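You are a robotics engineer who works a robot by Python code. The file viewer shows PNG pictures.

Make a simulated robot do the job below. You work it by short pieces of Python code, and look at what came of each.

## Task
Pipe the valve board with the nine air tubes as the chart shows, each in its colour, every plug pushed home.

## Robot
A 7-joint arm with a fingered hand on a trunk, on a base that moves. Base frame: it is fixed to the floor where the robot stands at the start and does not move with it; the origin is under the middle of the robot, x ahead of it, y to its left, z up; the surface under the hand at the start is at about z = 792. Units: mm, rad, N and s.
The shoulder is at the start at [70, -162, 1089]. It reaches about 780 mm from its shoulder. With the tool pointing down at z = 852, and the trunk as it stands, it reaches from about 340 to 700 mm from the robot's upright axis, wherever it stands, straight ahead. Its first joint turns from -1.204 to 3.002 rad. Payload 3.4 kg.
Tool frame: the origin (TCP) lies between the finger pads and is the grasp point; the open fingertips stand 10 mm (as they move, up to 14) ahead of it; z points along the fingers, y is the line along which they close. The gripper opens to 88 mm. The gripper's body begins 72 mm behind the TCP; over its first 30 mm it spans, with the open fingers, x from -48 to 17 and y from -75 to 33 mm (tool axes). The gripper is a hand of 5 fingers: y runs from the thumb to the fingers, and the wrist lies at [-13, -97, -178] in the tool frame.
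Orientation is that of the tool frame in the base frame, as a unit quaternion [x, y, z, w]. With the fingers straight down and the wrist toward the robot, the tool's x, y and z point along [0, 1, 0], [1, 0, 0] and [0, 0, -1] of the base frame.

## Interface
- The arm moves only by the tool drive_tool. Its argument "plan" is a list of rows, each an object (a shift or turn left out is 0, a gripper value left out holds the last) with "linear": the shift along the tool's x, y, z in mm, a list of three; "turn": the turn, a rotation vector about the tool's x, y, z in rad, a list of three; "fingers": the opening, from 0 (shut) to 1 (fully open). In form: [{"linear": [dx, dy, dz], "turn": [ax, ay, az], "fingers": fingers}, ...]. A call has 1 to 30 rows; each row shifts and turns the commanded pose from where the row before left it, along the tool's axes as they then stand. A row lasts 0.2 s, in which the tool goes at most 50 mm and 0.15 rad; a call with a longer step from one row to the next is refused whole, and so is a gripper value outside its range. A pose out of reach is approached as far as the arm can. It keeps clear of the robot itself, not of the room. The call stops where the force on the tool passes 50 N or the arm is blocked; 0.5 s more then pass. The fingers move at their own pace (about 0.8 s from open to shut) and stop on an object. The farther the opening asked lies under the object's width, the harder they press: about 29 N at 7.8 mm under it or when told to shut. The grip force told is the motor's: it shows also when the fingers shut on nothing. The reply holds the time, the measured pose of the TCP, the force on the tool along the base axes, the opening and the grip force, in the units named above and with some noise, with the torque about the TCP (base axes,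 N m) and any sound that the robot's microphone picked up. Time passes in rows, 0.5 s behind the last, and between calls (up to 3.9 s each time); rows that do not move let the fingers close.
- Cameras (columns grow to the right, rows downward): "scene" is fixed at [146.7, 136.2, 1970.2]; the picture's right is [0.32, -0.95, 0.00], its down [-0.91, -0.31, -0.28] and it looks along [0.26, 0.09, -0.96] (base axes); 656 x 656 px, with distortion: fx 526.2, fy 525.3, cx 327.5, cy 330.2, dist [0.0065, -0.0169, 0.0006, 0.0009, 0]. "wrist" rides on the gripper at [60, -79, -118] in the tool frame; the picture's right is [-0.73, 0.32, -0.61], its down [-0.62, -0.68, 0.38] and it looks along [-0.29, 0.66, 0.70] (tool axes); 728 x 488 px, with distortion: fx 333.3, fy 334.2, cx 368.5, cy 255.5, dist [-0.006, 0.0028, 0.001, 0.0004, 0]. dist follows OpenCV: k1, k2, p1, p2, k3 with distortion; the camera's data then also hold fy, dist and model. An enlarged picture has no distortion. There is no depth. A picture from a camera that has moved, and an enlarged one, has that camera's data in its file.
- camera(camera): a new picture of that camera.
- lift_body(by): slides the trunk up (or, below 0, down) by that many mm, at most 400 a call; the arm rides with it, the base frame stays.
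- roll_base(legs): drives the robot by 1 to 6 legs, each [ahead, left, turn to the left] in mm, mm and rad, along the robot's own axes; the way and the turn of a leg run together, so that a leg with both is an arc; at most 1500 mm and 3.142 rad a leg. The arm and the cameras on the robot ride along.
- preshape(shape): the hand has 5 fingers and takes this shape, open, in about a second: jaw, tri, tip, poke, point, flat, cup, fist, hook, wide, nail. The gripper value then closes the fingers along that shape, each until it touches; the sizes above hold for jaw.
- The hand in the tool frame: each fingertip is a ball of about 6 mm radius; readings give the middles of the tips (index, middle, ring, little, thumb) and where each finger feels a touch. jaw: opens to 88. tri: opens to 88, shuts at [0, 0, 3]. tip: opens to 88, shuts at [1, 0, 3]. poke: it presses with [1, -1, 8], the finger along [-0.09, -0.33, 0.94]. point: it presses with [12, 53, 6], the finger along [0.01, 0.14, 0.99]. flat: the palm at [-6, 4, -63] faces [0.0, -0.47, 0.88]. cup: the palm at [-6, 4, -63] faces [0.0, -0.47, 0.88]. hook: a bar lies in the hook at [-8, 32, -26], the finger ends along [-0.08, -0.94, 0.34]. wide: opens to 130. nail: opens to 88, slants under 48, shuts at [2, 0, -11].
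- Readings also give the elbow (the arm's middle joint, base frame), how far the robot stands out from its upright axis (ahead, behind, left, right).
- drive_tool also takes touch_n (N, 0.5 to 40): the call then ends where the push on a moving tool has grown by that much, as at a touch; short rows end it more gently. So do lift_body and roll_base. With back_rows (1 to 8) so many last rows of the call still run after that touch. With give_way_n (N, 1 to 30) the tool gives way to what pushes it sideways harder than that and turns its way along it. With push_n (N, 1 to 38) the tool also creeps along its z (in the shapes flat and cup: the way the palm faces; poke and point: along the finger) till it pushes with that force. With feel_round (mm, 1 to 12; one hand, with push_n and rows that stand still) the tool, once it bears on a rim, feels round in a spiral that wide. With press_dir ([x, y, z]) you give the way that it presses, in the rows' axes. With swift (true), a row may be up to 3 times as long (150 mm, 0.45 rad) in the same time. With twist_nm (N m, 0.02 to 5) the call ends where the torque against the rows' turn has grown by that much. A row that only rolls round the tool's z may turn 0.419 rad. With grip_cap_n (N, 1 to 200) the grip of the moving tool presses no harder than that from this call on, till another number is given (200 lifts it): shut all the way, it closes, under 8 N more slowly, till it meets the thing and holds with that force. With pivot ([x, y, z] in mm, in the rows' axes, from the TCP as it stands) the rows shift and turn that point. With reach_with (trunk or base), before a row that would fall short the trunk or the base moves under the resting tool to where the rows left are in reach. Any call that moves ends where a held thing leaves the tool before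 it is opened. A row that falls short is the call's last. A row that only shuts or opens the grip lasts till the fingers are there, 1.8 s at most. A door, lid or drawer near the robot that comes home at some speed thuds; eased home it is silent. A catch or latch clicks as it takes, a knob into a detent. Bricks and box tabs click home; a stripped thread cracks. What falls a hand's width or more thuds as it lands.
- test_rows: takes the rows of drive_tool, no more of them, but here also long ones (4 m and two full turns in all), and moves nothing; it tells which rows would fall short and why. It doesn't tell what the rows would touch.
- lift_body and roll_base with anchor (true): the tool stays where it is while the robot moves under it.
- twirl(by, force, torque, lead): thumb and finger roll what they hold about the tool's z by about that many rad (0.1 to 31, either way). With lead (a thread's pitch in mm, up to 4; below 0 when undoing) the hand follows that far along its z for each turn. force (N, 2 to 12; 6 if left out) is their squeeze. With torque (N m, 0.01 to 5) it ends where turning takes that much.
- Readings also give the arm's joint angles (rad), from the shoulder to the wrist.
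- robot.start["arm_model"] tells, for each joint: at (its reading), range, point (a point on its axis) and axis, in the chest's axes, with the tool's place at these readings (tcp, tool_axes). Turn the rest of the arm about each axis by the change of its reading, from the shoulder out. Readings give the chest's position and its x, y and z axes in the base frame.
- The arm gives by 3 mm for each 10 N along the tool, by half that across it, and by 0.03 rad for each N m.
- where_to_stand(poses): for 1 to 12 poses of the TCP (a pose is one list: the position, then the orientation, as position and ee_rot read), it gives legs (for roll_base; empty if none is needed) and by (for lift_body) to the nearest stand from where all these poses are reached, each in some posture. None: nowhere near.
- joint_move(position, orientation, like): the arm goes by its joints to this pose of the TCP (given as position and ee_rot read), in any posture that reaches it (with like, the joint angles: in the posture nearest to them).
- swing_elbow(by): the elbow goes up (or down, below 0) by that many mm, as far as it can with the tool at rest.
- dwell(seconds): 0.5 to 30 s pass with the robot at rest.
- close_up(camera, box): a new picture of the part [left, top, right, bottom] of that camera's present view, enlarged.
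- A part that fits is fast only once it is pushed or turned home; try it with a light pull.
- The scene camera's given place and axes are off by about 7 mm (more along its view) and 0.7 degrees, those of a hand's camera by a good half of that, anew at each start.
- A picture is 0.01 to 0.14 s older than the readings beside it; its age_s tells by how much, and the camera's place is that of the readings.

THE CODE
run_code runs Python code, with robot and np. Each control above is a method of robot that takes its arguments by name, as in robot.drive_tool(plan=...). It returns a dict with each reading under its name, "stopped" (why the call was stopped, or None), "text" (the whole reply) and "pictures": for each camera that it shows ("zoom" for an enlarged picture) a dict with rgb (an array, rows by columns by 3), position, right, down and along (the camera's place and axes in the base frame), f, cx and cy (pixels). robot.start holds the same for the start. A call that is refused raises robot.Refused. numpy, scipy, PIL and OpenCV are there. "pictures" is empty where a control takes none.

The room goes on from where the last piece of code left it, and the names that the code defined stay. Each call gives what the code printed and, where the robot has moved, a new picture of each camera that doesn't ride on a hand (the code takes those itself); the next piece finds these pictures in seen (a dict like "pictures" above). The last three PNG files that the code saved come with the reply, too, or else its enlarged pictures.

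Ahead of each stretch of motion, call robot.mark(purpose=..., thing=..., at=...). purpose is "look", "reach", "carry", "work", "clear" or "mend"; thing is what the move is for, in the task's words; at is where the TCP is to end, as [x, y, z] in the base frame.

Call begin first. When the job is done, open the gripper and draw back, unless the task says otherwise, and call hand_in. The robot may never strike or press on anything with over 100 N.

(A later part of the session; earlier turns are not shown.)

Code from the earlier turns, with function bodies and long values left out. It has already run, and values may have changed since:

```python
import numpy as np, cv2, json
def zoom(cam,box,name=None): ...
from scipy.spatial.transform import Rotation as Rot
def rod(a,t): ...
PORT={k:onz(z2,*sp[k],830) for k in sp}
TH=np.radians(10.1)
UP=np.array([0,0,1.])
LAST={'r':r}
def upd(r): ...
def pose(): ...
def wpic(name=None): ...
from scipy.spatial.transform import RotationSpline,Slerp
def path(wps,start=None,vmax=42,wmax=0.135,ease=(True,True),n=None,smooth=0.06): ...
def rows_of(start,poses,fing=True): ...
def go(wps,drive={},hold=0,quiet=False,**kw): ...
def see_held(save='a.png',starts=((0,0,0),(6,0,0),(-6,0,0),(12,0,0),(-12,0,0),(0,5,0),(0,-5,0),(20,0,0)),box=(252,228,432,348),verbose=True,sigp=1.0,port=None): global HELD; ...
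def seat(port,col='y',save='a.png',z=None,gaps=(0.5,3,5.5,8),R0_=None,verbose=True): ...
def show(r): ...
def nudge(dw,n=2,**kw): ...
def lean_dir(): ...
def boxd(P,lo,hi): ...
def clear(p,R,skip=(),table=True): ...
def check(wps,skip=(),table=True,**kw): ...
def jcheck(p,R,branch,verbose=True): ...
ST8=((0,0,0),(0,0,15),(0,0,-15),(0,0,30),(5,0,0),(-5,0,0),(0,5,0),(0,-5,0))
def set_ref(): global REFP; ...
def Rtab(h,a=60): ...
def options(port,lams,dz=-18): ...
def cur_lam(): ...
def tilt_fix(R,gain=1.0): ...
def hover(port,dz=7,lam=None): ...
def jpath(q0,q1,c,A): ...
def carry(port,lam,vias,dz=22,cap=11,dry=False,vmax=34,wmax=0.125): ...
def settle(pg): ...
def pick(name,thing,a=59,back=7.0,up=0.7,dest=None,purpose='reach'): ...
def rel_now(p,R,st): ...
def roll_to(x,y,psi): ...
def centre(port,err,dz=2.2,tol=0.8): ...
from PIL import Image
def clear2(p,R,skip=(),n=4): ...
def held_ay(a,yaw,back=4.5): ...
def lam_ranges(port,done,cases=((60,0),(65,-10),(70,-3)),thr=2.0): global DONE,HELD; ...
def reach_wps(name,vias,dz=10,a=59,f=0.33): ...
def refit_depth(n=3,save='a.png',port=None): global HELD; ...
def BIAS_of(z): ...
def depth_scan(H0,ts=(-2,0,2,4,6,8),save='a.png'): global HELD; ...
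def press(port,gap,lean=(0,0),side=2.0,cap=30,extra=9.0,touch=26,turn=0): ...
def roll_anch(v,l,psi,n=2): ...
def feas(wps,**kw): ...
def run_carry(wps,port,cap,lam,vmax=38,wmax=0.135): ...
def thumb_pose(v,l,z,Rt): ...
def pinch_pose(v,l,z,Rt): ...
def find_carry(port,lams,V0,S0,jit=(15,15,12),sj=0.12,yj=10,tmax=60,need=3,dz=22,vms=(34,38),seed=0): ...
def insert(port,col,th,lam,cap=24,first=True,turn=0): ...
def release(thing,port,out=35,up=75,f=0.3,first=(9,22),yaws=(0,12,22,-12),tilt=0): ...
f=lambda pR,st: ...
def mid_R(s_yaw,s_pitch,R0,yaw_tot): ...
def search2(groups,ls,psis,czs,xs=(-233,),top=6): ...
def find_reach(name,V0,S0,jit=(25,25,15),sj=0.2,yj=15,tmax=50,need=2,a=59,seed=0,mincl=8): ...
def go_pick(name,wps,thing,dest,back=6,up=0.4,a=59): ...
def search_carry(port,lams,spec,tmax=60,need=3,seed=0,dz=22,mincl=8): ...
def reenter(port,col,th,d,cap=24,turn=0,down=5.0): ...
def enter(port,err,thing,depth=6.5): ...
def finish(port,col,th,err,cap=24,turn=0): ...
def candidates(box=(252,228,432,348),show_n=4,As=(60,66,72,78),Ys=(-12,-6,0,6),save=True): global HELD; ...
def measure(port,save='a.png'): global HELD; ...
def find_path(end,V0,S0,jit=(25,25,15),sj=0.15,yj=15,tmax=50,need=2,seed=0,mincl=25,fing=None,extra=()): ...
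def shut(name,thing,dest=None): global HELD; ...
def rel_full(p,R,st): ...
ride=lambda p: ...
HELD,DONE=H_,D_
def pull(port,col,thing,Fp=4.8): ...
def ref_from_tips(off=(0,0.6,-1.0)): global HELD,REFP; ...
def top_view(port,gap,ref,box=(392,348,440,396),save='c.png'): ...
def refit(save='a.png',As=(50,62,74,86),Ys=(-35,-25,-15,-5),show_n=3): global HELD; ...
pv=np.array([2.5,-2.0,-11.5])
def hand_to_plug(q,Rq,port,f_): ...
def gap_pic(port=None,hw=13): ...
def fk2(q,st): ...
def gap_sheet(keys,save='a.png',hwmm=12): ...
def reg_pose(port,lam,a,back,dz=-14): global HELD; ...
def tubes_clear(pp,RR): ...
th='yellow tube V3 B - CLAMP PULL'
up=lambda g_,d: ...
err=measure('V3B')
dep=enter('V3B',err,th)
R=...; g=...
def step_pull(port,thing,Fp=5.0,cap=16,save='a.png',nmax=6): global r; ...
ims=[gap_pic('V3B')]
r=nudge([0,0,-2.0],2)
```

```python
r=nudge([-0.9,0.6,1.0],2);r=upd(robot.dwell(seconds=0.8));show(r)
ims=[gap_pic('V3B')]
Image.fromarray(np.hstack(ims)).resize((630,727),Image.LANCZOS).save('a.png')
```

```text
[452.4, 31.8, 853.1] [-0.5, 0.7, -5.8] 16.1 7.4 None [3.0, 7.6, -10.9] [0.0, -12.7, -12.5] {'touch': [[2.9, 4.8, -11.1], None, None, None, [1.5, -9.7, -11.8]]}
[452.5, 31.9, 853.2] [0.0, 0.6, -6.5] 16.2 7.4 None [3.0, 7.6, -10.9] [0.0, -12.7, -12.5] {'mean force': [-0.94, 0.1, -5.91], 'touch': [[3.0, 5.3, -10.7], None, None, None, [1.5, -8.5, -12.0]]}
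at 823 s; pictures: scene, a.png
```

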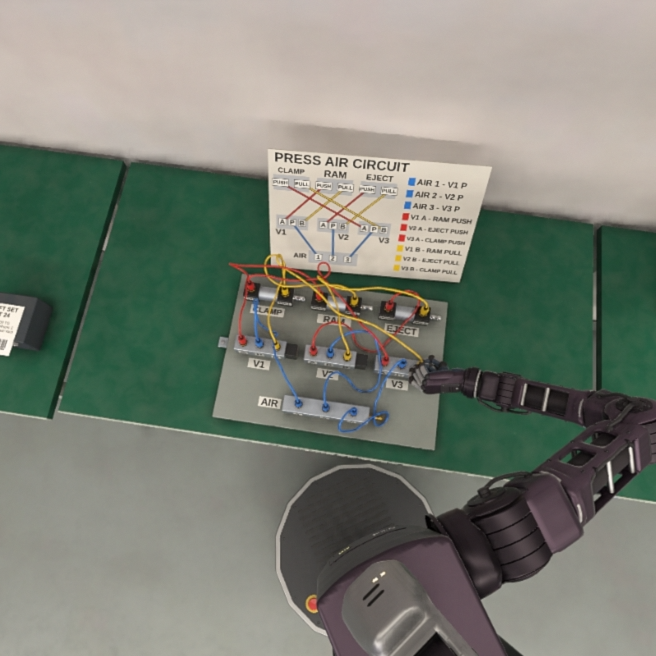

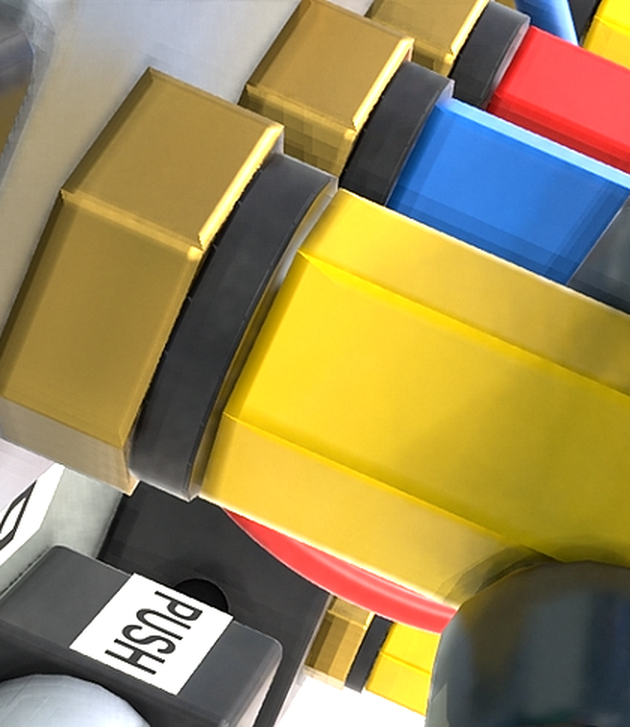

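```python
DONE['V3B']='y'
th='blue tube AIR 3 - V3 P';lam=258
p0,R0p=pose()
pA,RA=reg_pose('V3B',lam,59,8,-13.6+10);pG,RG=reg_pose('V3P',lam,59,8,-14);yv=RG[:,1]
sl=Slerp([0,1],Rot.from_matrix([R0p,RG]));Rm=sl(0.45).as_matrix();pin0=p0+R0p@pv
wps=[(pin0+UP*7+yv*1.5-Rm@pv,Rm,0.40),(pA+yv*7,RA,0.48),(pG+UP*9+yv*1,RG,0.42),(pG+UP*0.5,RG,0.3)]
LAST['f']=0.28
st,ps=path(wps,start=(p0-UP*0.7,R0p),vmax=7,wmax=0.09,smooth=0.04)
rows=[{'linear':(R0p.T@np.array([0,0,-2.0])).tolist()},{'linear':(R0p.T@np.array([0,0,-0.4])).tolist(),'fingers':0.2},{'linear':[0,0,0],'fingers':0.28}]+rows_of(st,ps)
t=robot.test_rows(plan=rows+[{'linear':(RG.T@UP*20).tolist()},{'linear':(RG.T@UP*-30).tolist()}])['text'];print(t[:130],min(hand_to_plug(q,Rq,k,f_) for q,Rq,f_ in ps[1:] for k in('V3B','V3P')))
if t.startswith('every'):
    robot.mark(purpose='mend',thing=th,at=pG.tolist())
    r=upd(robot.drive_tool(plan=rows,touch_n=10));LAST['f']=0.3;show(r);print(pose()[0]-ps[-1][0],r['joint angles'])
    g,c,R=seat('V3P','b',save='a.png',gaps=(0,2))
    p,Rt=pose();print('pinch on axis',Rt.T@(c-8*R[:,2]-p),'hex',(np.degrees(np.arctan2(R[1,0],R[0,0])-TH))%60)
    Image.fromarray(wpic()['rgb']).save('b.png')
else: LAST['f']=0
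```

```text
every row is in reach
fingertips at the last pose, as now bent (base frame): [[431.0, 58.0, 848.0], [440.0, 31.0, 877.0], [441.0,  (-0.8, 'mDIP')
[440.5, 69.8, 855.5] [1.2, -1.1, 2.5] 0.0 22.6 None [3.2, 13.5, -12.1] [1.7, -15.1, -13.8] {'touch': [None, [-5.5, -0.3, -21.8], None, None, None]}
[ 1.5   0.88 -0.02] [1.307, 1.012, -2.482, 1.363, -2.829, -1.009, 2.388]
gap -0.6 lean of top (deg) [-1.55  4.09] shift [-0.18 -0.33] (54, 0.03, 0.09) [(44, -0.6), (43, -0.4), (43, -0.5), (42, -0.3)]
pinch on axis [  3.38   0.25 -11.37] hex 58.906143883170465
at 829 s; pictures: scene, a.png, b.png
```

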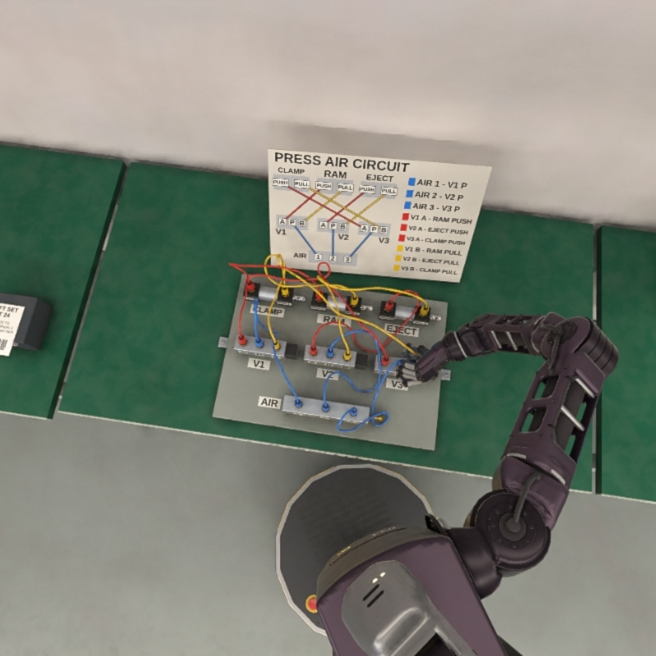

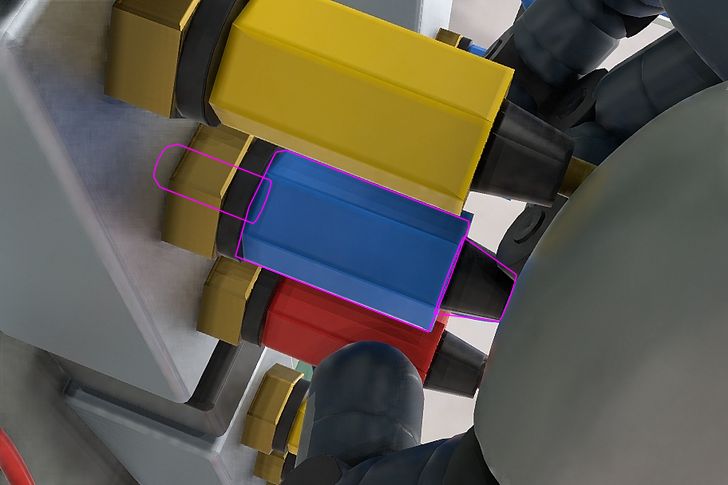

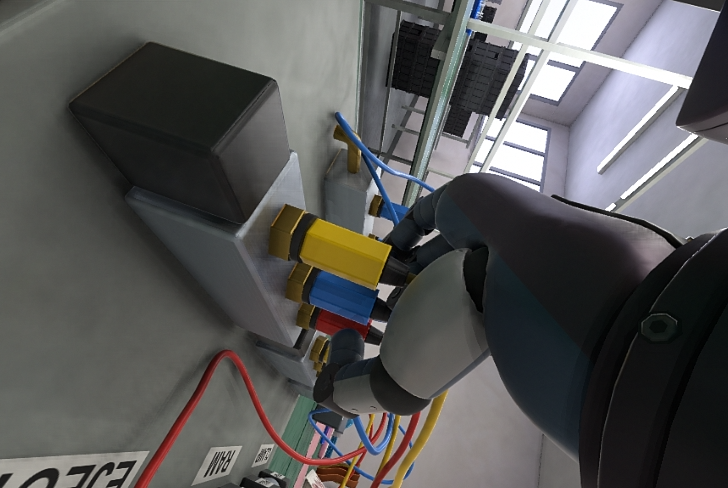

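```python
p0,R0p=pose();Rn=R0p@rod(np.array([0,1.,0]),np.radians(-2.5));d_=Rn.T@(-UP);print('a',np.degrees(np.arctan2(d_[0],d_[2])),np.degrees(np.arctan2((R0p.T@-UP)[0],(R0p.T@-UP)[2])))
pn=p0+R0p@pv+np.array([-1.4,-0.8,1.4])-Rn@pv
rows=rows_of((p0,R0p),[(pn,Rn,0.3)],False)+[{'linear':[0,0,0]},{'fingers':0.0},{'linear':[0,0,0]},{'linear':[0,0,0]}]
if np.degrees(np.arctan2(d_[0],d_[2]))>np.degrees(np.arctan2((R0p.T@-UP)[0],(R0p.T@-UP)[2])):
    r=upd(robot.drive_tool(plan=rows,grip_cap_n=15));LAST['f']=0;show(r)
    g,c,R=seat('V3P','b',save='b.png',gaps=(0,2))
    p,Rt=pose();HELD=(Rt.T@(c-p),Rt.T@R,'b');ref_from_tips()
    print(feas([(p+UP*19,Rt)],vmax=4)[:2],r['joint angles'])
```

```text
a 61.46852130153102 58.96852130153103
[439.0, 69.5, 856.6] [-0.9, 0.3, -1.1] 15.2 7.5 None [2.9, 6.9, -9.6] [1.3, -13.3, -12.4] {'mean force': [-0.59, 0.16, 0.34], 'touch': [[3.5, 4.2, -10.7], None, None, None, [1.7, -9.2, -11.4]]}
gap -0.5 lean of top (deg) [0.52 1.05] shift [-0.25 -0.28] (46, 0.02, 0.05) [(42, -0.5), (41, -0.4), (41, -0.6), (41, -0.6)]
depth shift 0.1 back 9.9 [  2.3   -1.89 -12.41] miss [ 0.2   0.71 -0.41]
(True, 7) [1.281, 1.023, -2.461, 1.358, -2.815, -1.033, 2.344]
at 833 s; pictures: scene, b.png
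```

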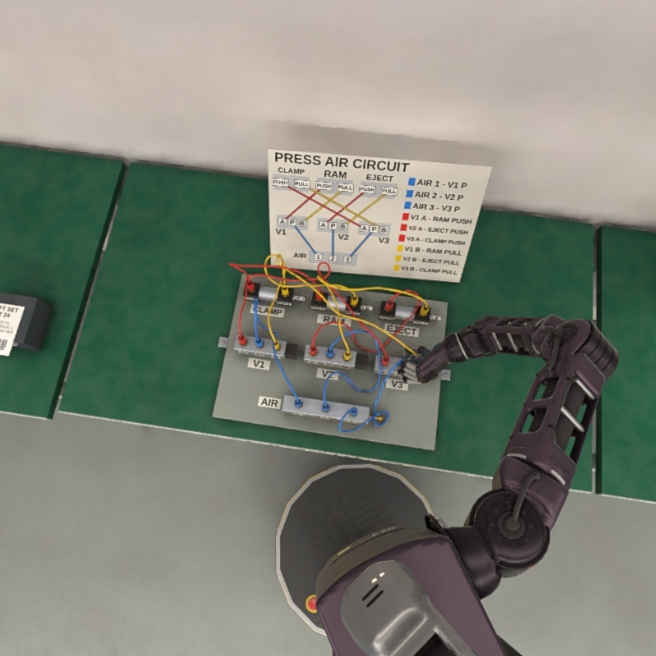

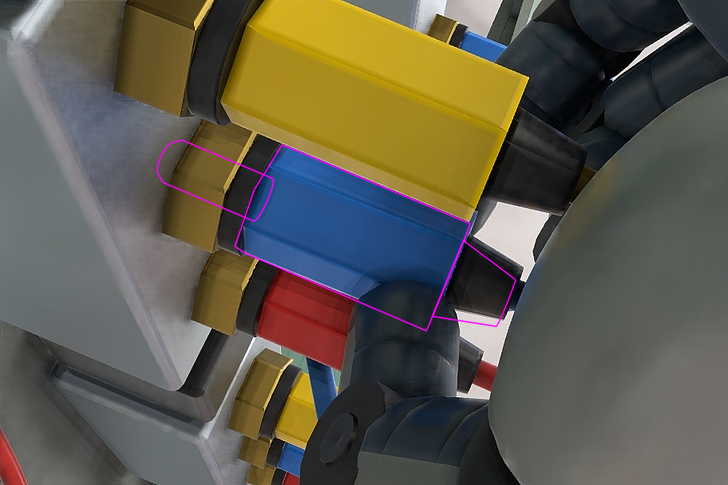

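```python
p0,R0p=pose();robot.mark(purpose='mend',thing=th,at=(p0+UP*17.5).tolist())
D_=[np.array(d) for d in ([-0.2,0.1,2.0],[0,0,3.5],[0,0,4],[0,0,4],[0,0,2.8],[0,0,1.2])]
r=upd(robot.drive_tool(plan=[{'linear':(R0p.T@d).tolist()} for d in D_]));show(r)
SKEW=[];z=see_held(None,starts=ST8);ref_from_tips();err=measure('V3P')
Image.fromarray(zoom('wrist',[240,200,460,346])['rgb']).save('b.png')
```

```text
[438.6, 67.9, 875.2] [-0.3, -0.5, -0.1] 15.3 6.7 None [2.9, 6.9, -9.6] [1.3, -13.3, -12.4] {'touch': [[3.0, 3.8, -9.5], None, None, None, [2.4, -9.6, -11.7]], 'heard': 'pop'}
held c [10.72 -2.19 -7.42] a 61.4 yaw -2.0 hexx [ 0.18 -0.9  -0.4 ] tip [34.41 -3.11  5.5 ] +- [0.02 0.06 0.08] (93, 0.05, -0.05) [76, 76, 76, 75, 75] | world axis [ 0.04 -0.   -1.  ]
depth shift -0.3 back 9.7 [  2.29  -2.03 -12.31] miss [ 0.19  0.57 -0.31]
a 61.6 yaw -2.1 (fingers -4.5) 77 (94, 0.05, -0.04) spread 0.4 axis [ 0.04 -0.01 -1.  ] ring [ 0.47  0.37 -0.06] 6.7 tip error [ 0.74 -0.39  3.58]
at 834 s; pictures: scene, a.png, b.png
```

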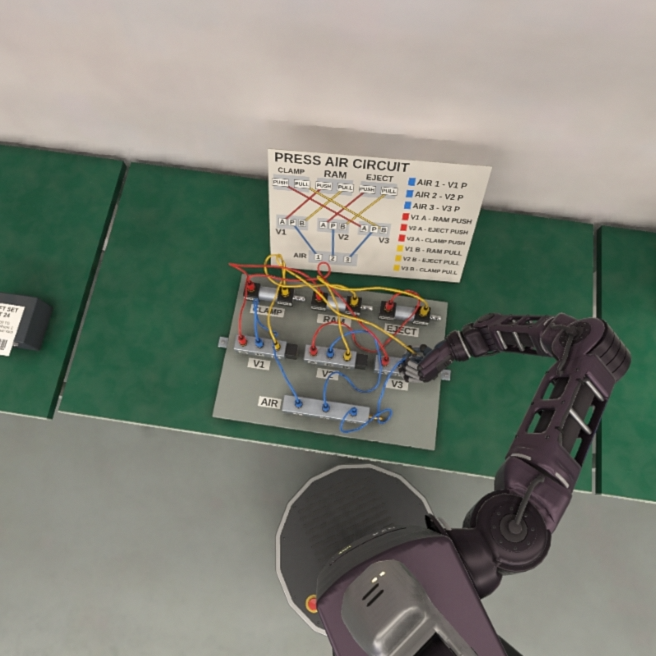

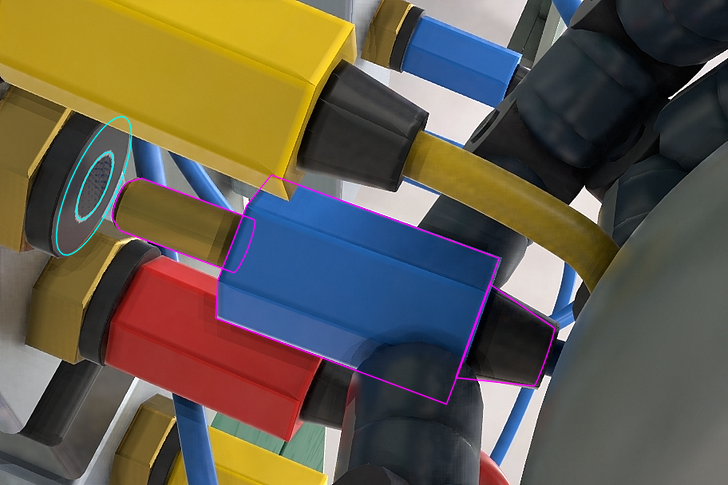

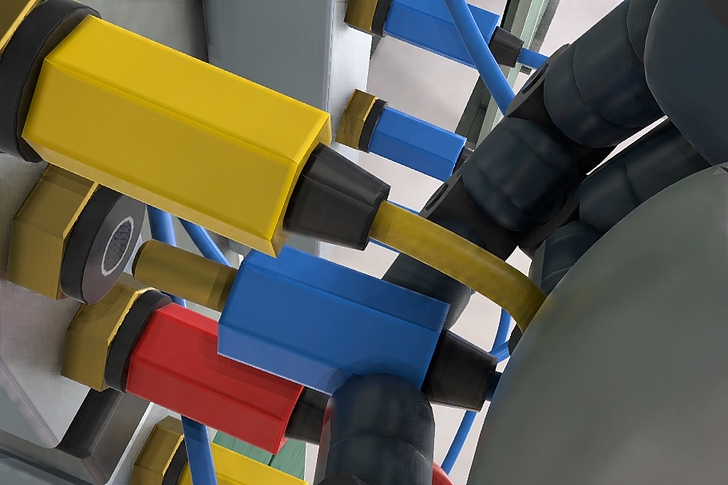

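```python
dep=enter('V3P',err*[1.4,1.4,1],th)
g,c,R=seat('V3P','b',save='b.png',gaps=(5,7,9,12,14))
if dep>2.8 and 4.5<g<11.8 and np.degrees(np.linalg.norm(R[:2,2]))<8.5:
    r=press('V3P',max(g,9.0),0.85*np.degrees(-R[:2,2]),side=1.2,cap=21,extra=9)
    g,c,R=seat('V3P','b',save='c.png',gaps=(0,2))
else: print('NOT IN')
Image.fromarray(gap_pic('V3P')).resize((840,970),Image.LANCZOS).save('a.png')
```

```text
[438.6, 68.0, 866.2] [-0.7, 0.3, 2.9] 14.9 7.0 None [2.9, 6.9, -9.6] [1.0, -13.0, -11.5] {'touch': [[3.5, 4.3, -10.3], None, None, None, [0.6, -10.4, -11.1]]}
depth about 5.4 drift [0.  0.1]
gap 9.1 lean of top (deg) [-3.41 -0.81] shift [-0.21 -0.18] (40, 0.09, -0.06) [(29, 9.1), (29, 9.1), (29, 9.1), (28, 9.2)]
[437.9, 69.8, 853.1] [-1.5, 1.7, 19.7] 21.0 7.9 None [2.5, 7.6, -11.3] [-0.6, -13.1, -12.8] {'touch': [[2.8, 5.6, -10.2], None, None, None, [1.0, -8.7, -12.9]], 'heard': 'snap'}
gap -1.2 lean of top (deg) [0.41 1.39] shift [0.11 0.1 ] (44, 0.01, -0.01) [(40, -1.2), (39, -1.2), (37, -1.2), (35, -1.0)]
at 837 s; pictures: scene, b.png, c.png, a.png
```

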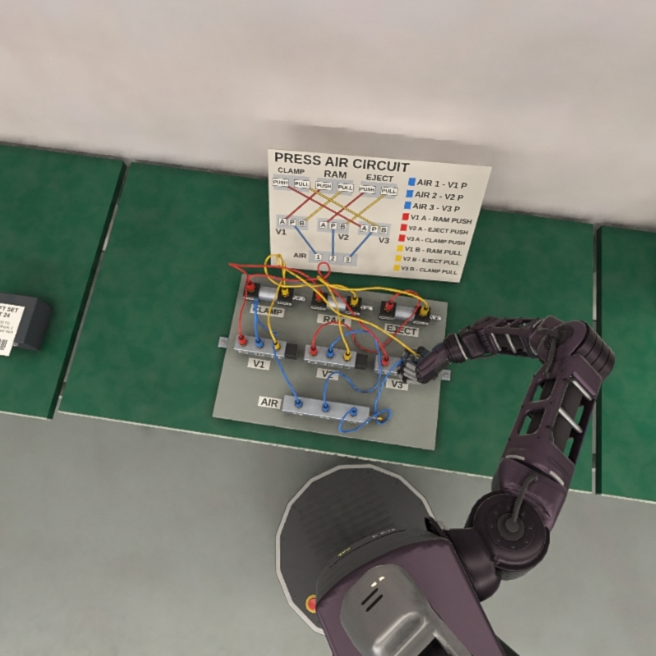

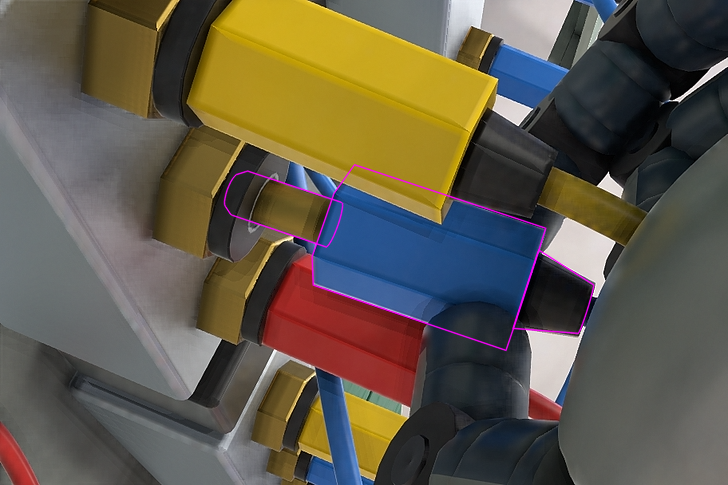

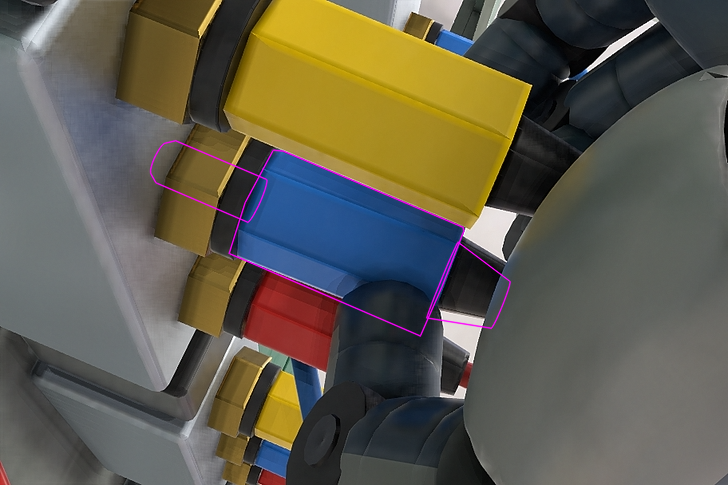

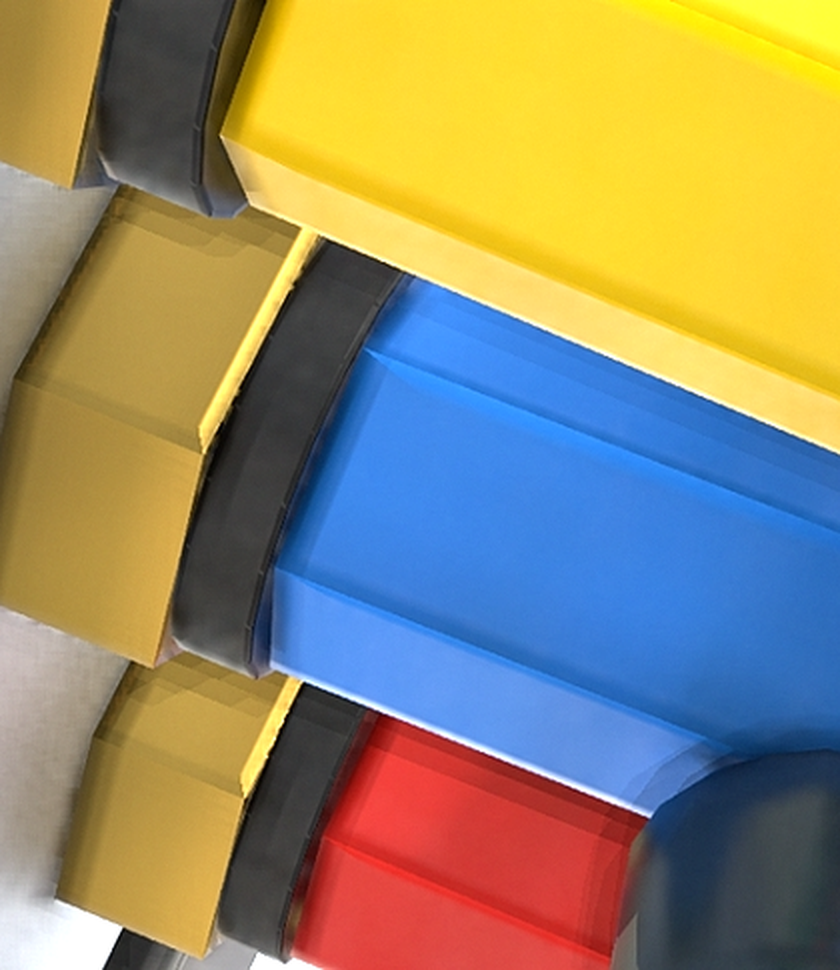

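```python
import inspect
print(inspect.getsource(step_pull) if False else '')
r=step_pull('V3P',th,nmax=4)
print(r)
```

```text
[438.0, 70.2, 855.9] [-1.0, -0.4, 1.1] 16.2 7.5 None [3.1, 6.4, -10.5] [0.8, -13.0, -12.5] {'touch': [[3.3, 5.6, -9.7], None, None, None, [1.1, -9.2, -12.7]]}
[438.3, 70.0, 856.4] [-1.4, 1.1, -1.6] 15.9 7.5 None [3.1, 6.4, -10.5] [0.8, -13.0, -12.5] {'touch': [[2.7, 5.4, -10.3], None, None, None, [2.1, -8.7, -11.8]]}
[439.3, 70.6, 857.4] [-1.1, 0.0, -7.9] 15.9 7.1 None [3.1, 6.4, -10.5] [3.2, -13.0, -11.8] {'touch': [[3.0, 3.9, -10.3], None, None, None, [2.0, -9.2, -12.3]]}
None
at 840 s; pictures: scene, a.png
```

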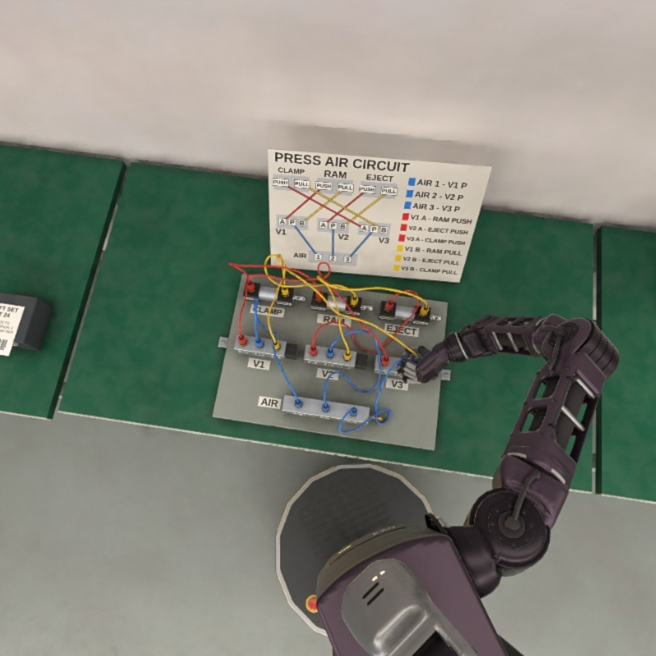

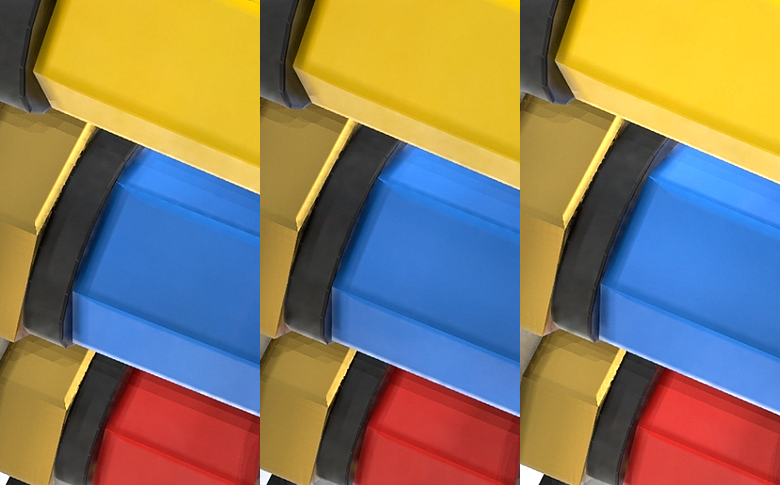

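```python
try:
    r=gap_pic('V3P')
    print(r if r is None or np.size(r)<20 else 'img')
except Exception as e:
    print('ERR',e)
print(pose())
print(pA,pG,yv,pv)
print(LAST.keys())
```

```text
img
(array([439.3,  70.6, 857.4]), array([[-0.01, -1.  ,  0.03],
       [-0.48,  0.03,  0.88],
       [-0.88, -0.  , -0.48]]))
[446.38  31.53 865.42] [439.    68.92 855.02] [-1.    0.03  0.  ] [  2.5  -2.  -11.5]
dict_keys(['r', 'f', 'tcp', 'bias'])
at 840 s; pictures: 2831_zoom.png
```

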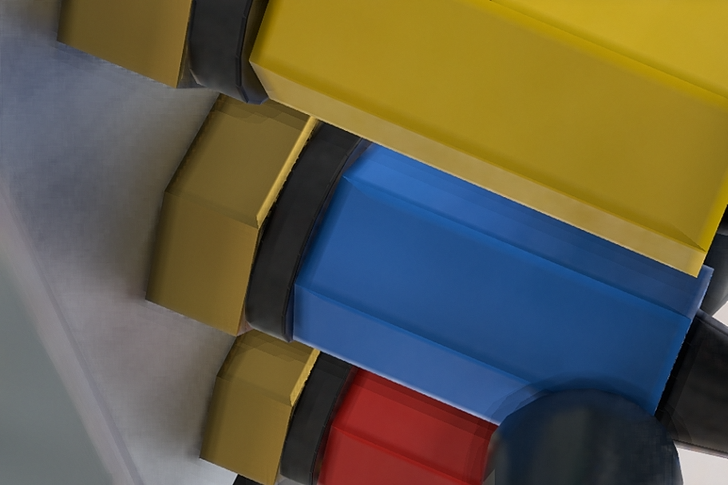

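```python
r=robot.dwell(seconds=0.6)
print(r['text'][:600])
import inspect
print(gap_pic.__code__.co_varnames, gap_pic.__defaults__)
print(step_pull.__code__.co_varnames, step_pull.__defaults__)
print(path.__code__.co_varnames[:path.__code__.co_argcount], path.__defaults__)
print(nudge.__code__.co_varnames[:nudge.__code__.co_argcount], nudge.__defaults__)
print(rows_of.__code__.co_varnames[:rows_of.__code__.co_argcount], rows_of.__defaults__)
print(LAST['bias'],LAST['f'])
from PIL import Image
im=gap_pic('V3P')
im=np.asarray(im)
print(im.shape)
c=Image.fromarray(im[100:380,200:420].astype(np.uint8)).resize((880,1120),Image.LANCZOS)
a=np.asarray(c).astype(float); a=255*(a/255)**0.6
Image.fromarray(a.astype(np.uint8)).save('a.png')
```

```text
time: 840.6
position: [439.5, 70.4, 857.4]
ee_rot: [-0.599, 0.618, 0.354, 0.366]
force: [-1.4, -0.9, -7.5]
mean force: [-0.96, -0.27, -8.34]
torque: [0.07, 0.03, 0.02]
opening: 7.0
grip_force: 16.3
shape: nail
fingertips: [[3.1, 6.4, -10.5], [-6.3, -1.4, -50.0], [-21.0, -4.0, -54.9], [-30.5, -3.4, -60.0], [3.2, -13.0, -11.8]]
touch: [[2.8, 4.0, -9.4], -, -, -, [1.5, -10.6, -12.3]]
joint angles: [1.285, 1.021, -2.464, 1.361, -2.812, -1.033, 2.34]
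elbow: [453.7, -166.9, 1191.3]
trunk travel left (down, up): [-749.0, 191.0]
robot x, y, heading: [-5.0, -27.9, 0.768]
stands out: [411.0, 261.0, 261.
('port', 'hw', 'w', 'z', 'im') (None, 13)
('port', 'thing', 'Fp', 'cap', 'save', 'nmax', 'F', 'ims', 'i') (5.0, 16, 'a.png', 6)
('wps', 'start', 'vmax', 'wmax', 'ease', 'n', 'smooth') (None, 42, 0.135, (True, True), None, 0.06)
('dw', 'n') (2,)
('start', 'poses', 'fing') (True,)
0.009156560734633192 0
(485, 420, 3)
at 841 s; pictures: scene, a.png
```

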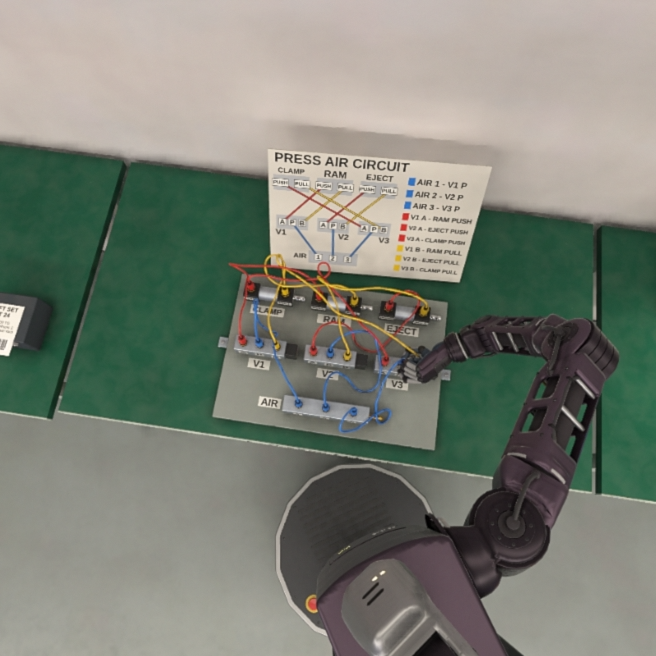

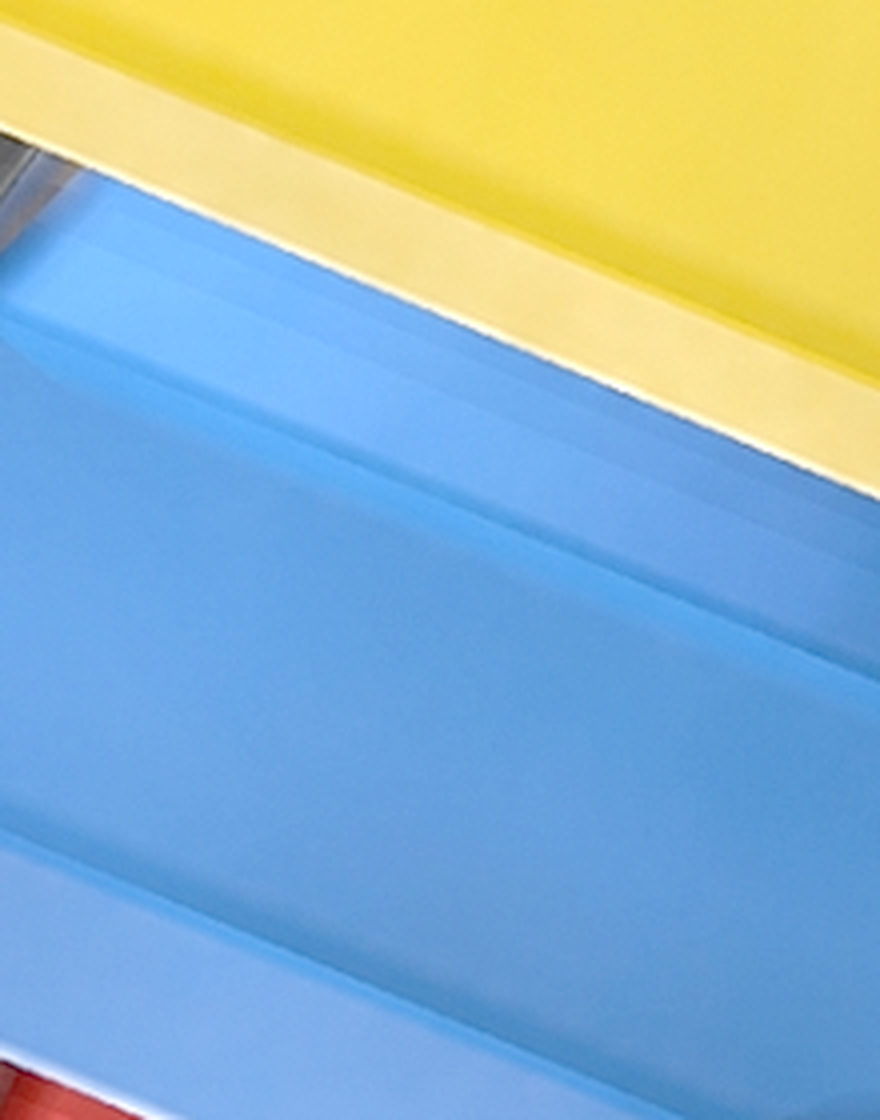

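```python
im=np.asarray(gap_pic('V3P'))
c=Image.fromarray(im[100:380,40:260].astype(np.uint8)).resize((660,840),Image.LANCZOS)
a=np.asarray(c).astype(float); a=255*(a/255)**0.6
V3P_loaded=a.copy()
Image.fromarray(a.astype(np.uint8)).save('a.png')
print(PORT['V3P'])
```

```text
[440.61  57.21 838.11]
at 841 s; pictures: a.png
```

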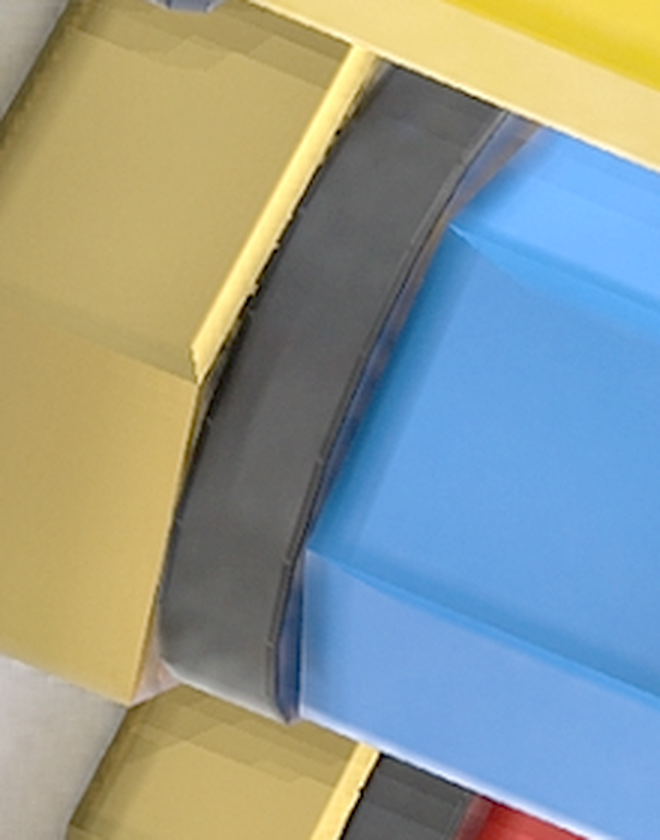

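```python
robot.mark(purpose='work',thing=th,at=[439.2,70.2,856.0])
r=nudge(np.array([0,0,-2.0]),2)
show(r) if r is not None else None
im=np.asarray(gap_pic('V3P'))
c=Image.fromarray(im[100:380,40:260].astype(np.uint8)).resize((660,840),Image.LANCZOS)
a=np.asarray(c).astype(float); a=255*(a/255)**0.6
Image.fromarray(np.hstack([V3P_loaded,a]).astype(np.uint8)).save('a.png')
print([n for n in ['Rz','rotz','Rot','rot'] if n in globals()])
print(lean_dir())
print(RA,RG)
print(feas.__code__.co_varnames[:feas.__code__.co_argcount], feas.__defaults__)
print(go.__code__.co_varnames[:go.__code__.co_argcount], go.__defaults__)
```

```text
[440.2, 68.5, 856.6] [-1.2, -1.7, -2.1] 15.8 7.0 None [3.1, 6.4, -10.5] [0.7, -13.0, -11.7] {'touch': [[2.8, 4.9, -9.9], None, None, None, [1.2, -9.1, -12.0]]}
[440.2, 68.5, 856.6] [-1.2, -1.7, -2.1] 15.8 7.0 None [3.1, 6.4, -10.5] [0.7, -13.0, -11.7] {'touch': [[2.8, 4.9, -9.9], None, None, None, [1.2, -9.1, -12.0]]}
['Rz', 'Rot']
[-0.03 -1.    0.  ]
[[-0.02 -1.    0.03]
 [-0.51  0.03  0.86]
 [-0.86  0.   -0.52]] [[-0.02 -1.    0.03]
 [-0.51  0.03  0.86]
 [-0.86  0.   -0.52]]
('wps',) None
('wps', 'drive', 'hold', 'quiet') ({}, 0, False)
at 841 s; pictures: scene, a.png
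```

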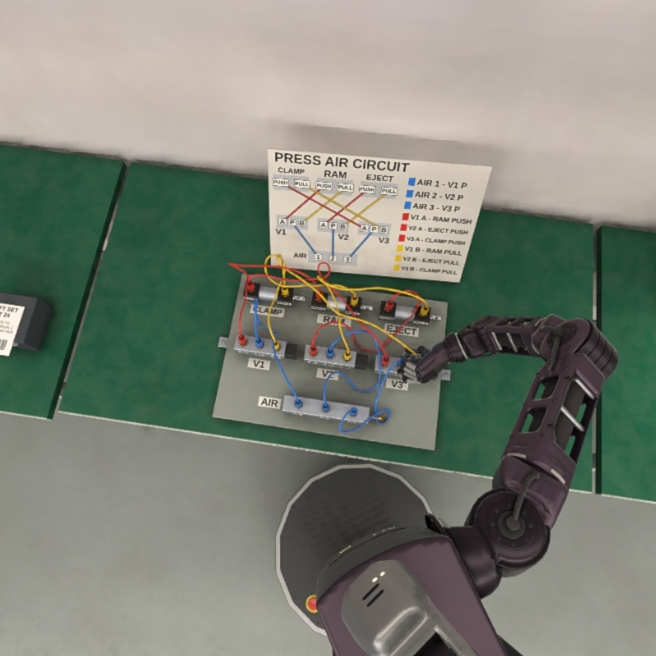

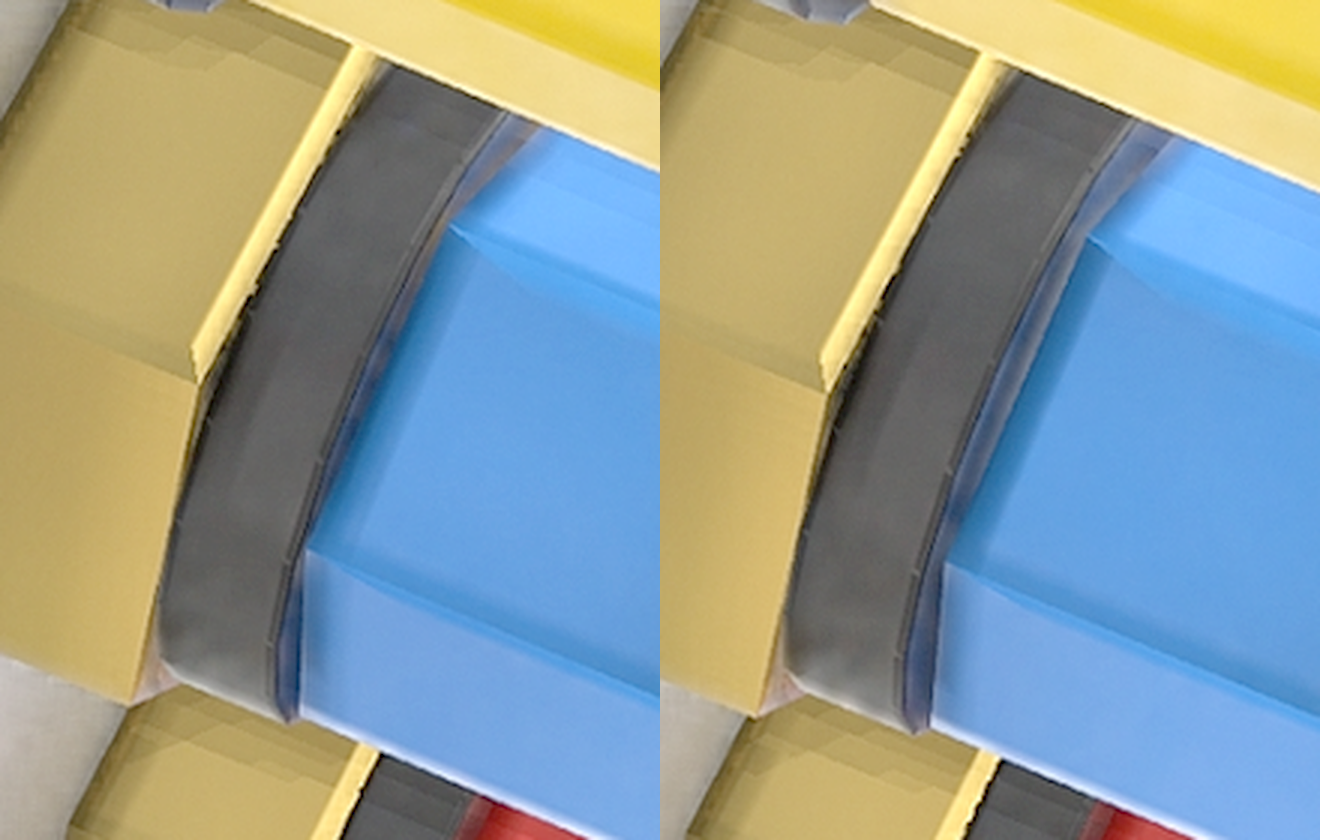

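```python
V3P_rest=a.copy()
robot.mark(purpose='work',thing=th,at=[440.0,69.5,857.1])
r=nudge(np.array([0,0.3,1.2]),3)
r=robot.dwell(seconds=0.5)
print(r['text'][:200])
im=np.asarray(gap_pic('V3P'))
c=Image.fromarray(im[100:380,40:260].astype(np.uint8)).resize((660,840),Image.LANCZOS)
a=np.asarray(c).astype(float); a=255*(a/255)**0.6
Image.fromarray(np.hstack([V3P_rest,a]).astype(np.uint8)).save('a.png')
```

```text
[440.1, 68.3, 856.4] [-0.7, 0.8, -1.3] 16.2 7.0 None [3.1, 6.4, -10.5] [0.7, -13.0, -11.7] {'touch': [[2.5, 4.3, -9.8], None, None, None, [0.4, -9.5, -11.9]]}
time: 842.4
position: [440.1, 68.3, 856.4]
ee_rot: [-0.599, 0.618, 0.354, 0.366]
force: [-1.1, 0.1, -1.5]
mean force: [-1.33, -0.05, -1.05]
torque: [0.01, 0.01, -0.05]
opening: 7.0
grip_force: 16.1
sh
at 842 s; pictures: scene, a.png
```

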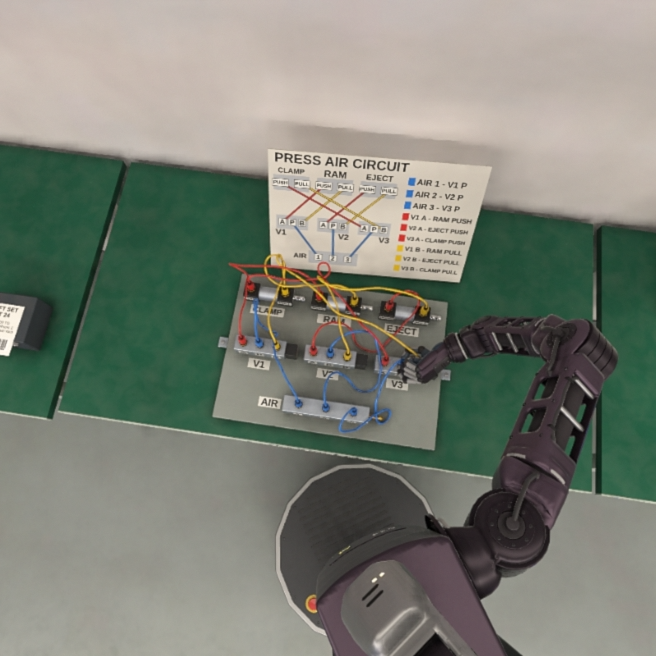

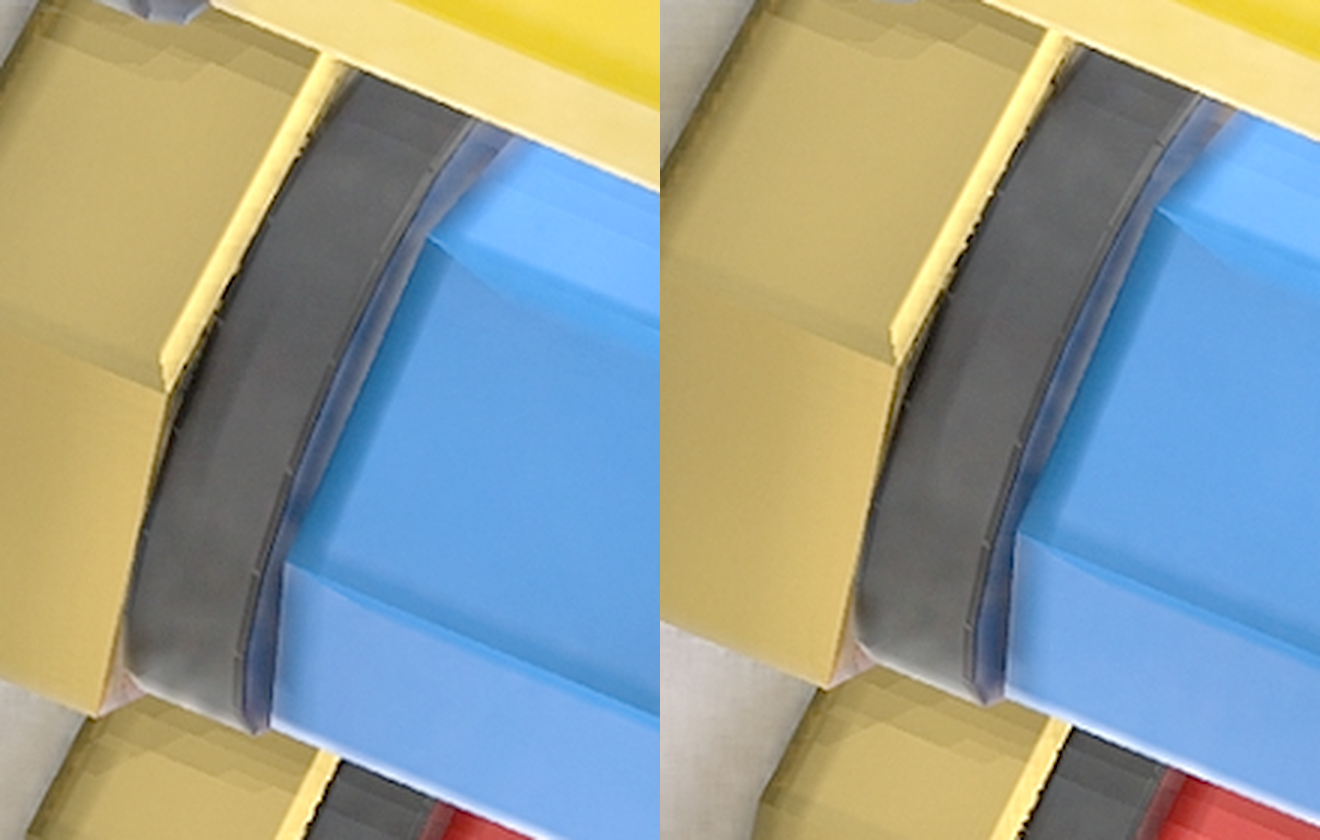

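```python
for i in range(5):
    r=nudge(np.array([0,0.1,0.55]),2)
    r=robot.dwell(seconds=0.5)
    mf=[l for l in r['text'].split('\n') if l.startswith('mean force')][0]
    F=np.array(eval(mf.split(':')[1]))
    print(i,r['position'],F)
    if F[2]<-4.6: break
im=np.asarray(gap_pic('V3P'))
c=Image.fromarray(im[100:380,40:260].astype(np.uint8)).resize((660,840),Image.LANCZOS)
a=np.asarray(c).astype(float); a=255*(a/255)**0.6
Image.fromarray(np.hstack([V3P_rest,a]).astype(np.uint8)).save('a.png')
```

```text
[437.4, 69.4, 856.4] [-1.0, -0.4, -5.0] 16.1 7.0 None [3.1, 6.4, -10.5] [0.0, -12.9, -11.7] {'touch': [[2.9, 5.4, -9.7], None, None, None, [-0.5, -8.9, -11.9]]}
0 [437.4, 69.5, 856.5] [-1.39 -0.52 -5.21]
at 844 s; pictures: scene, a.png
```

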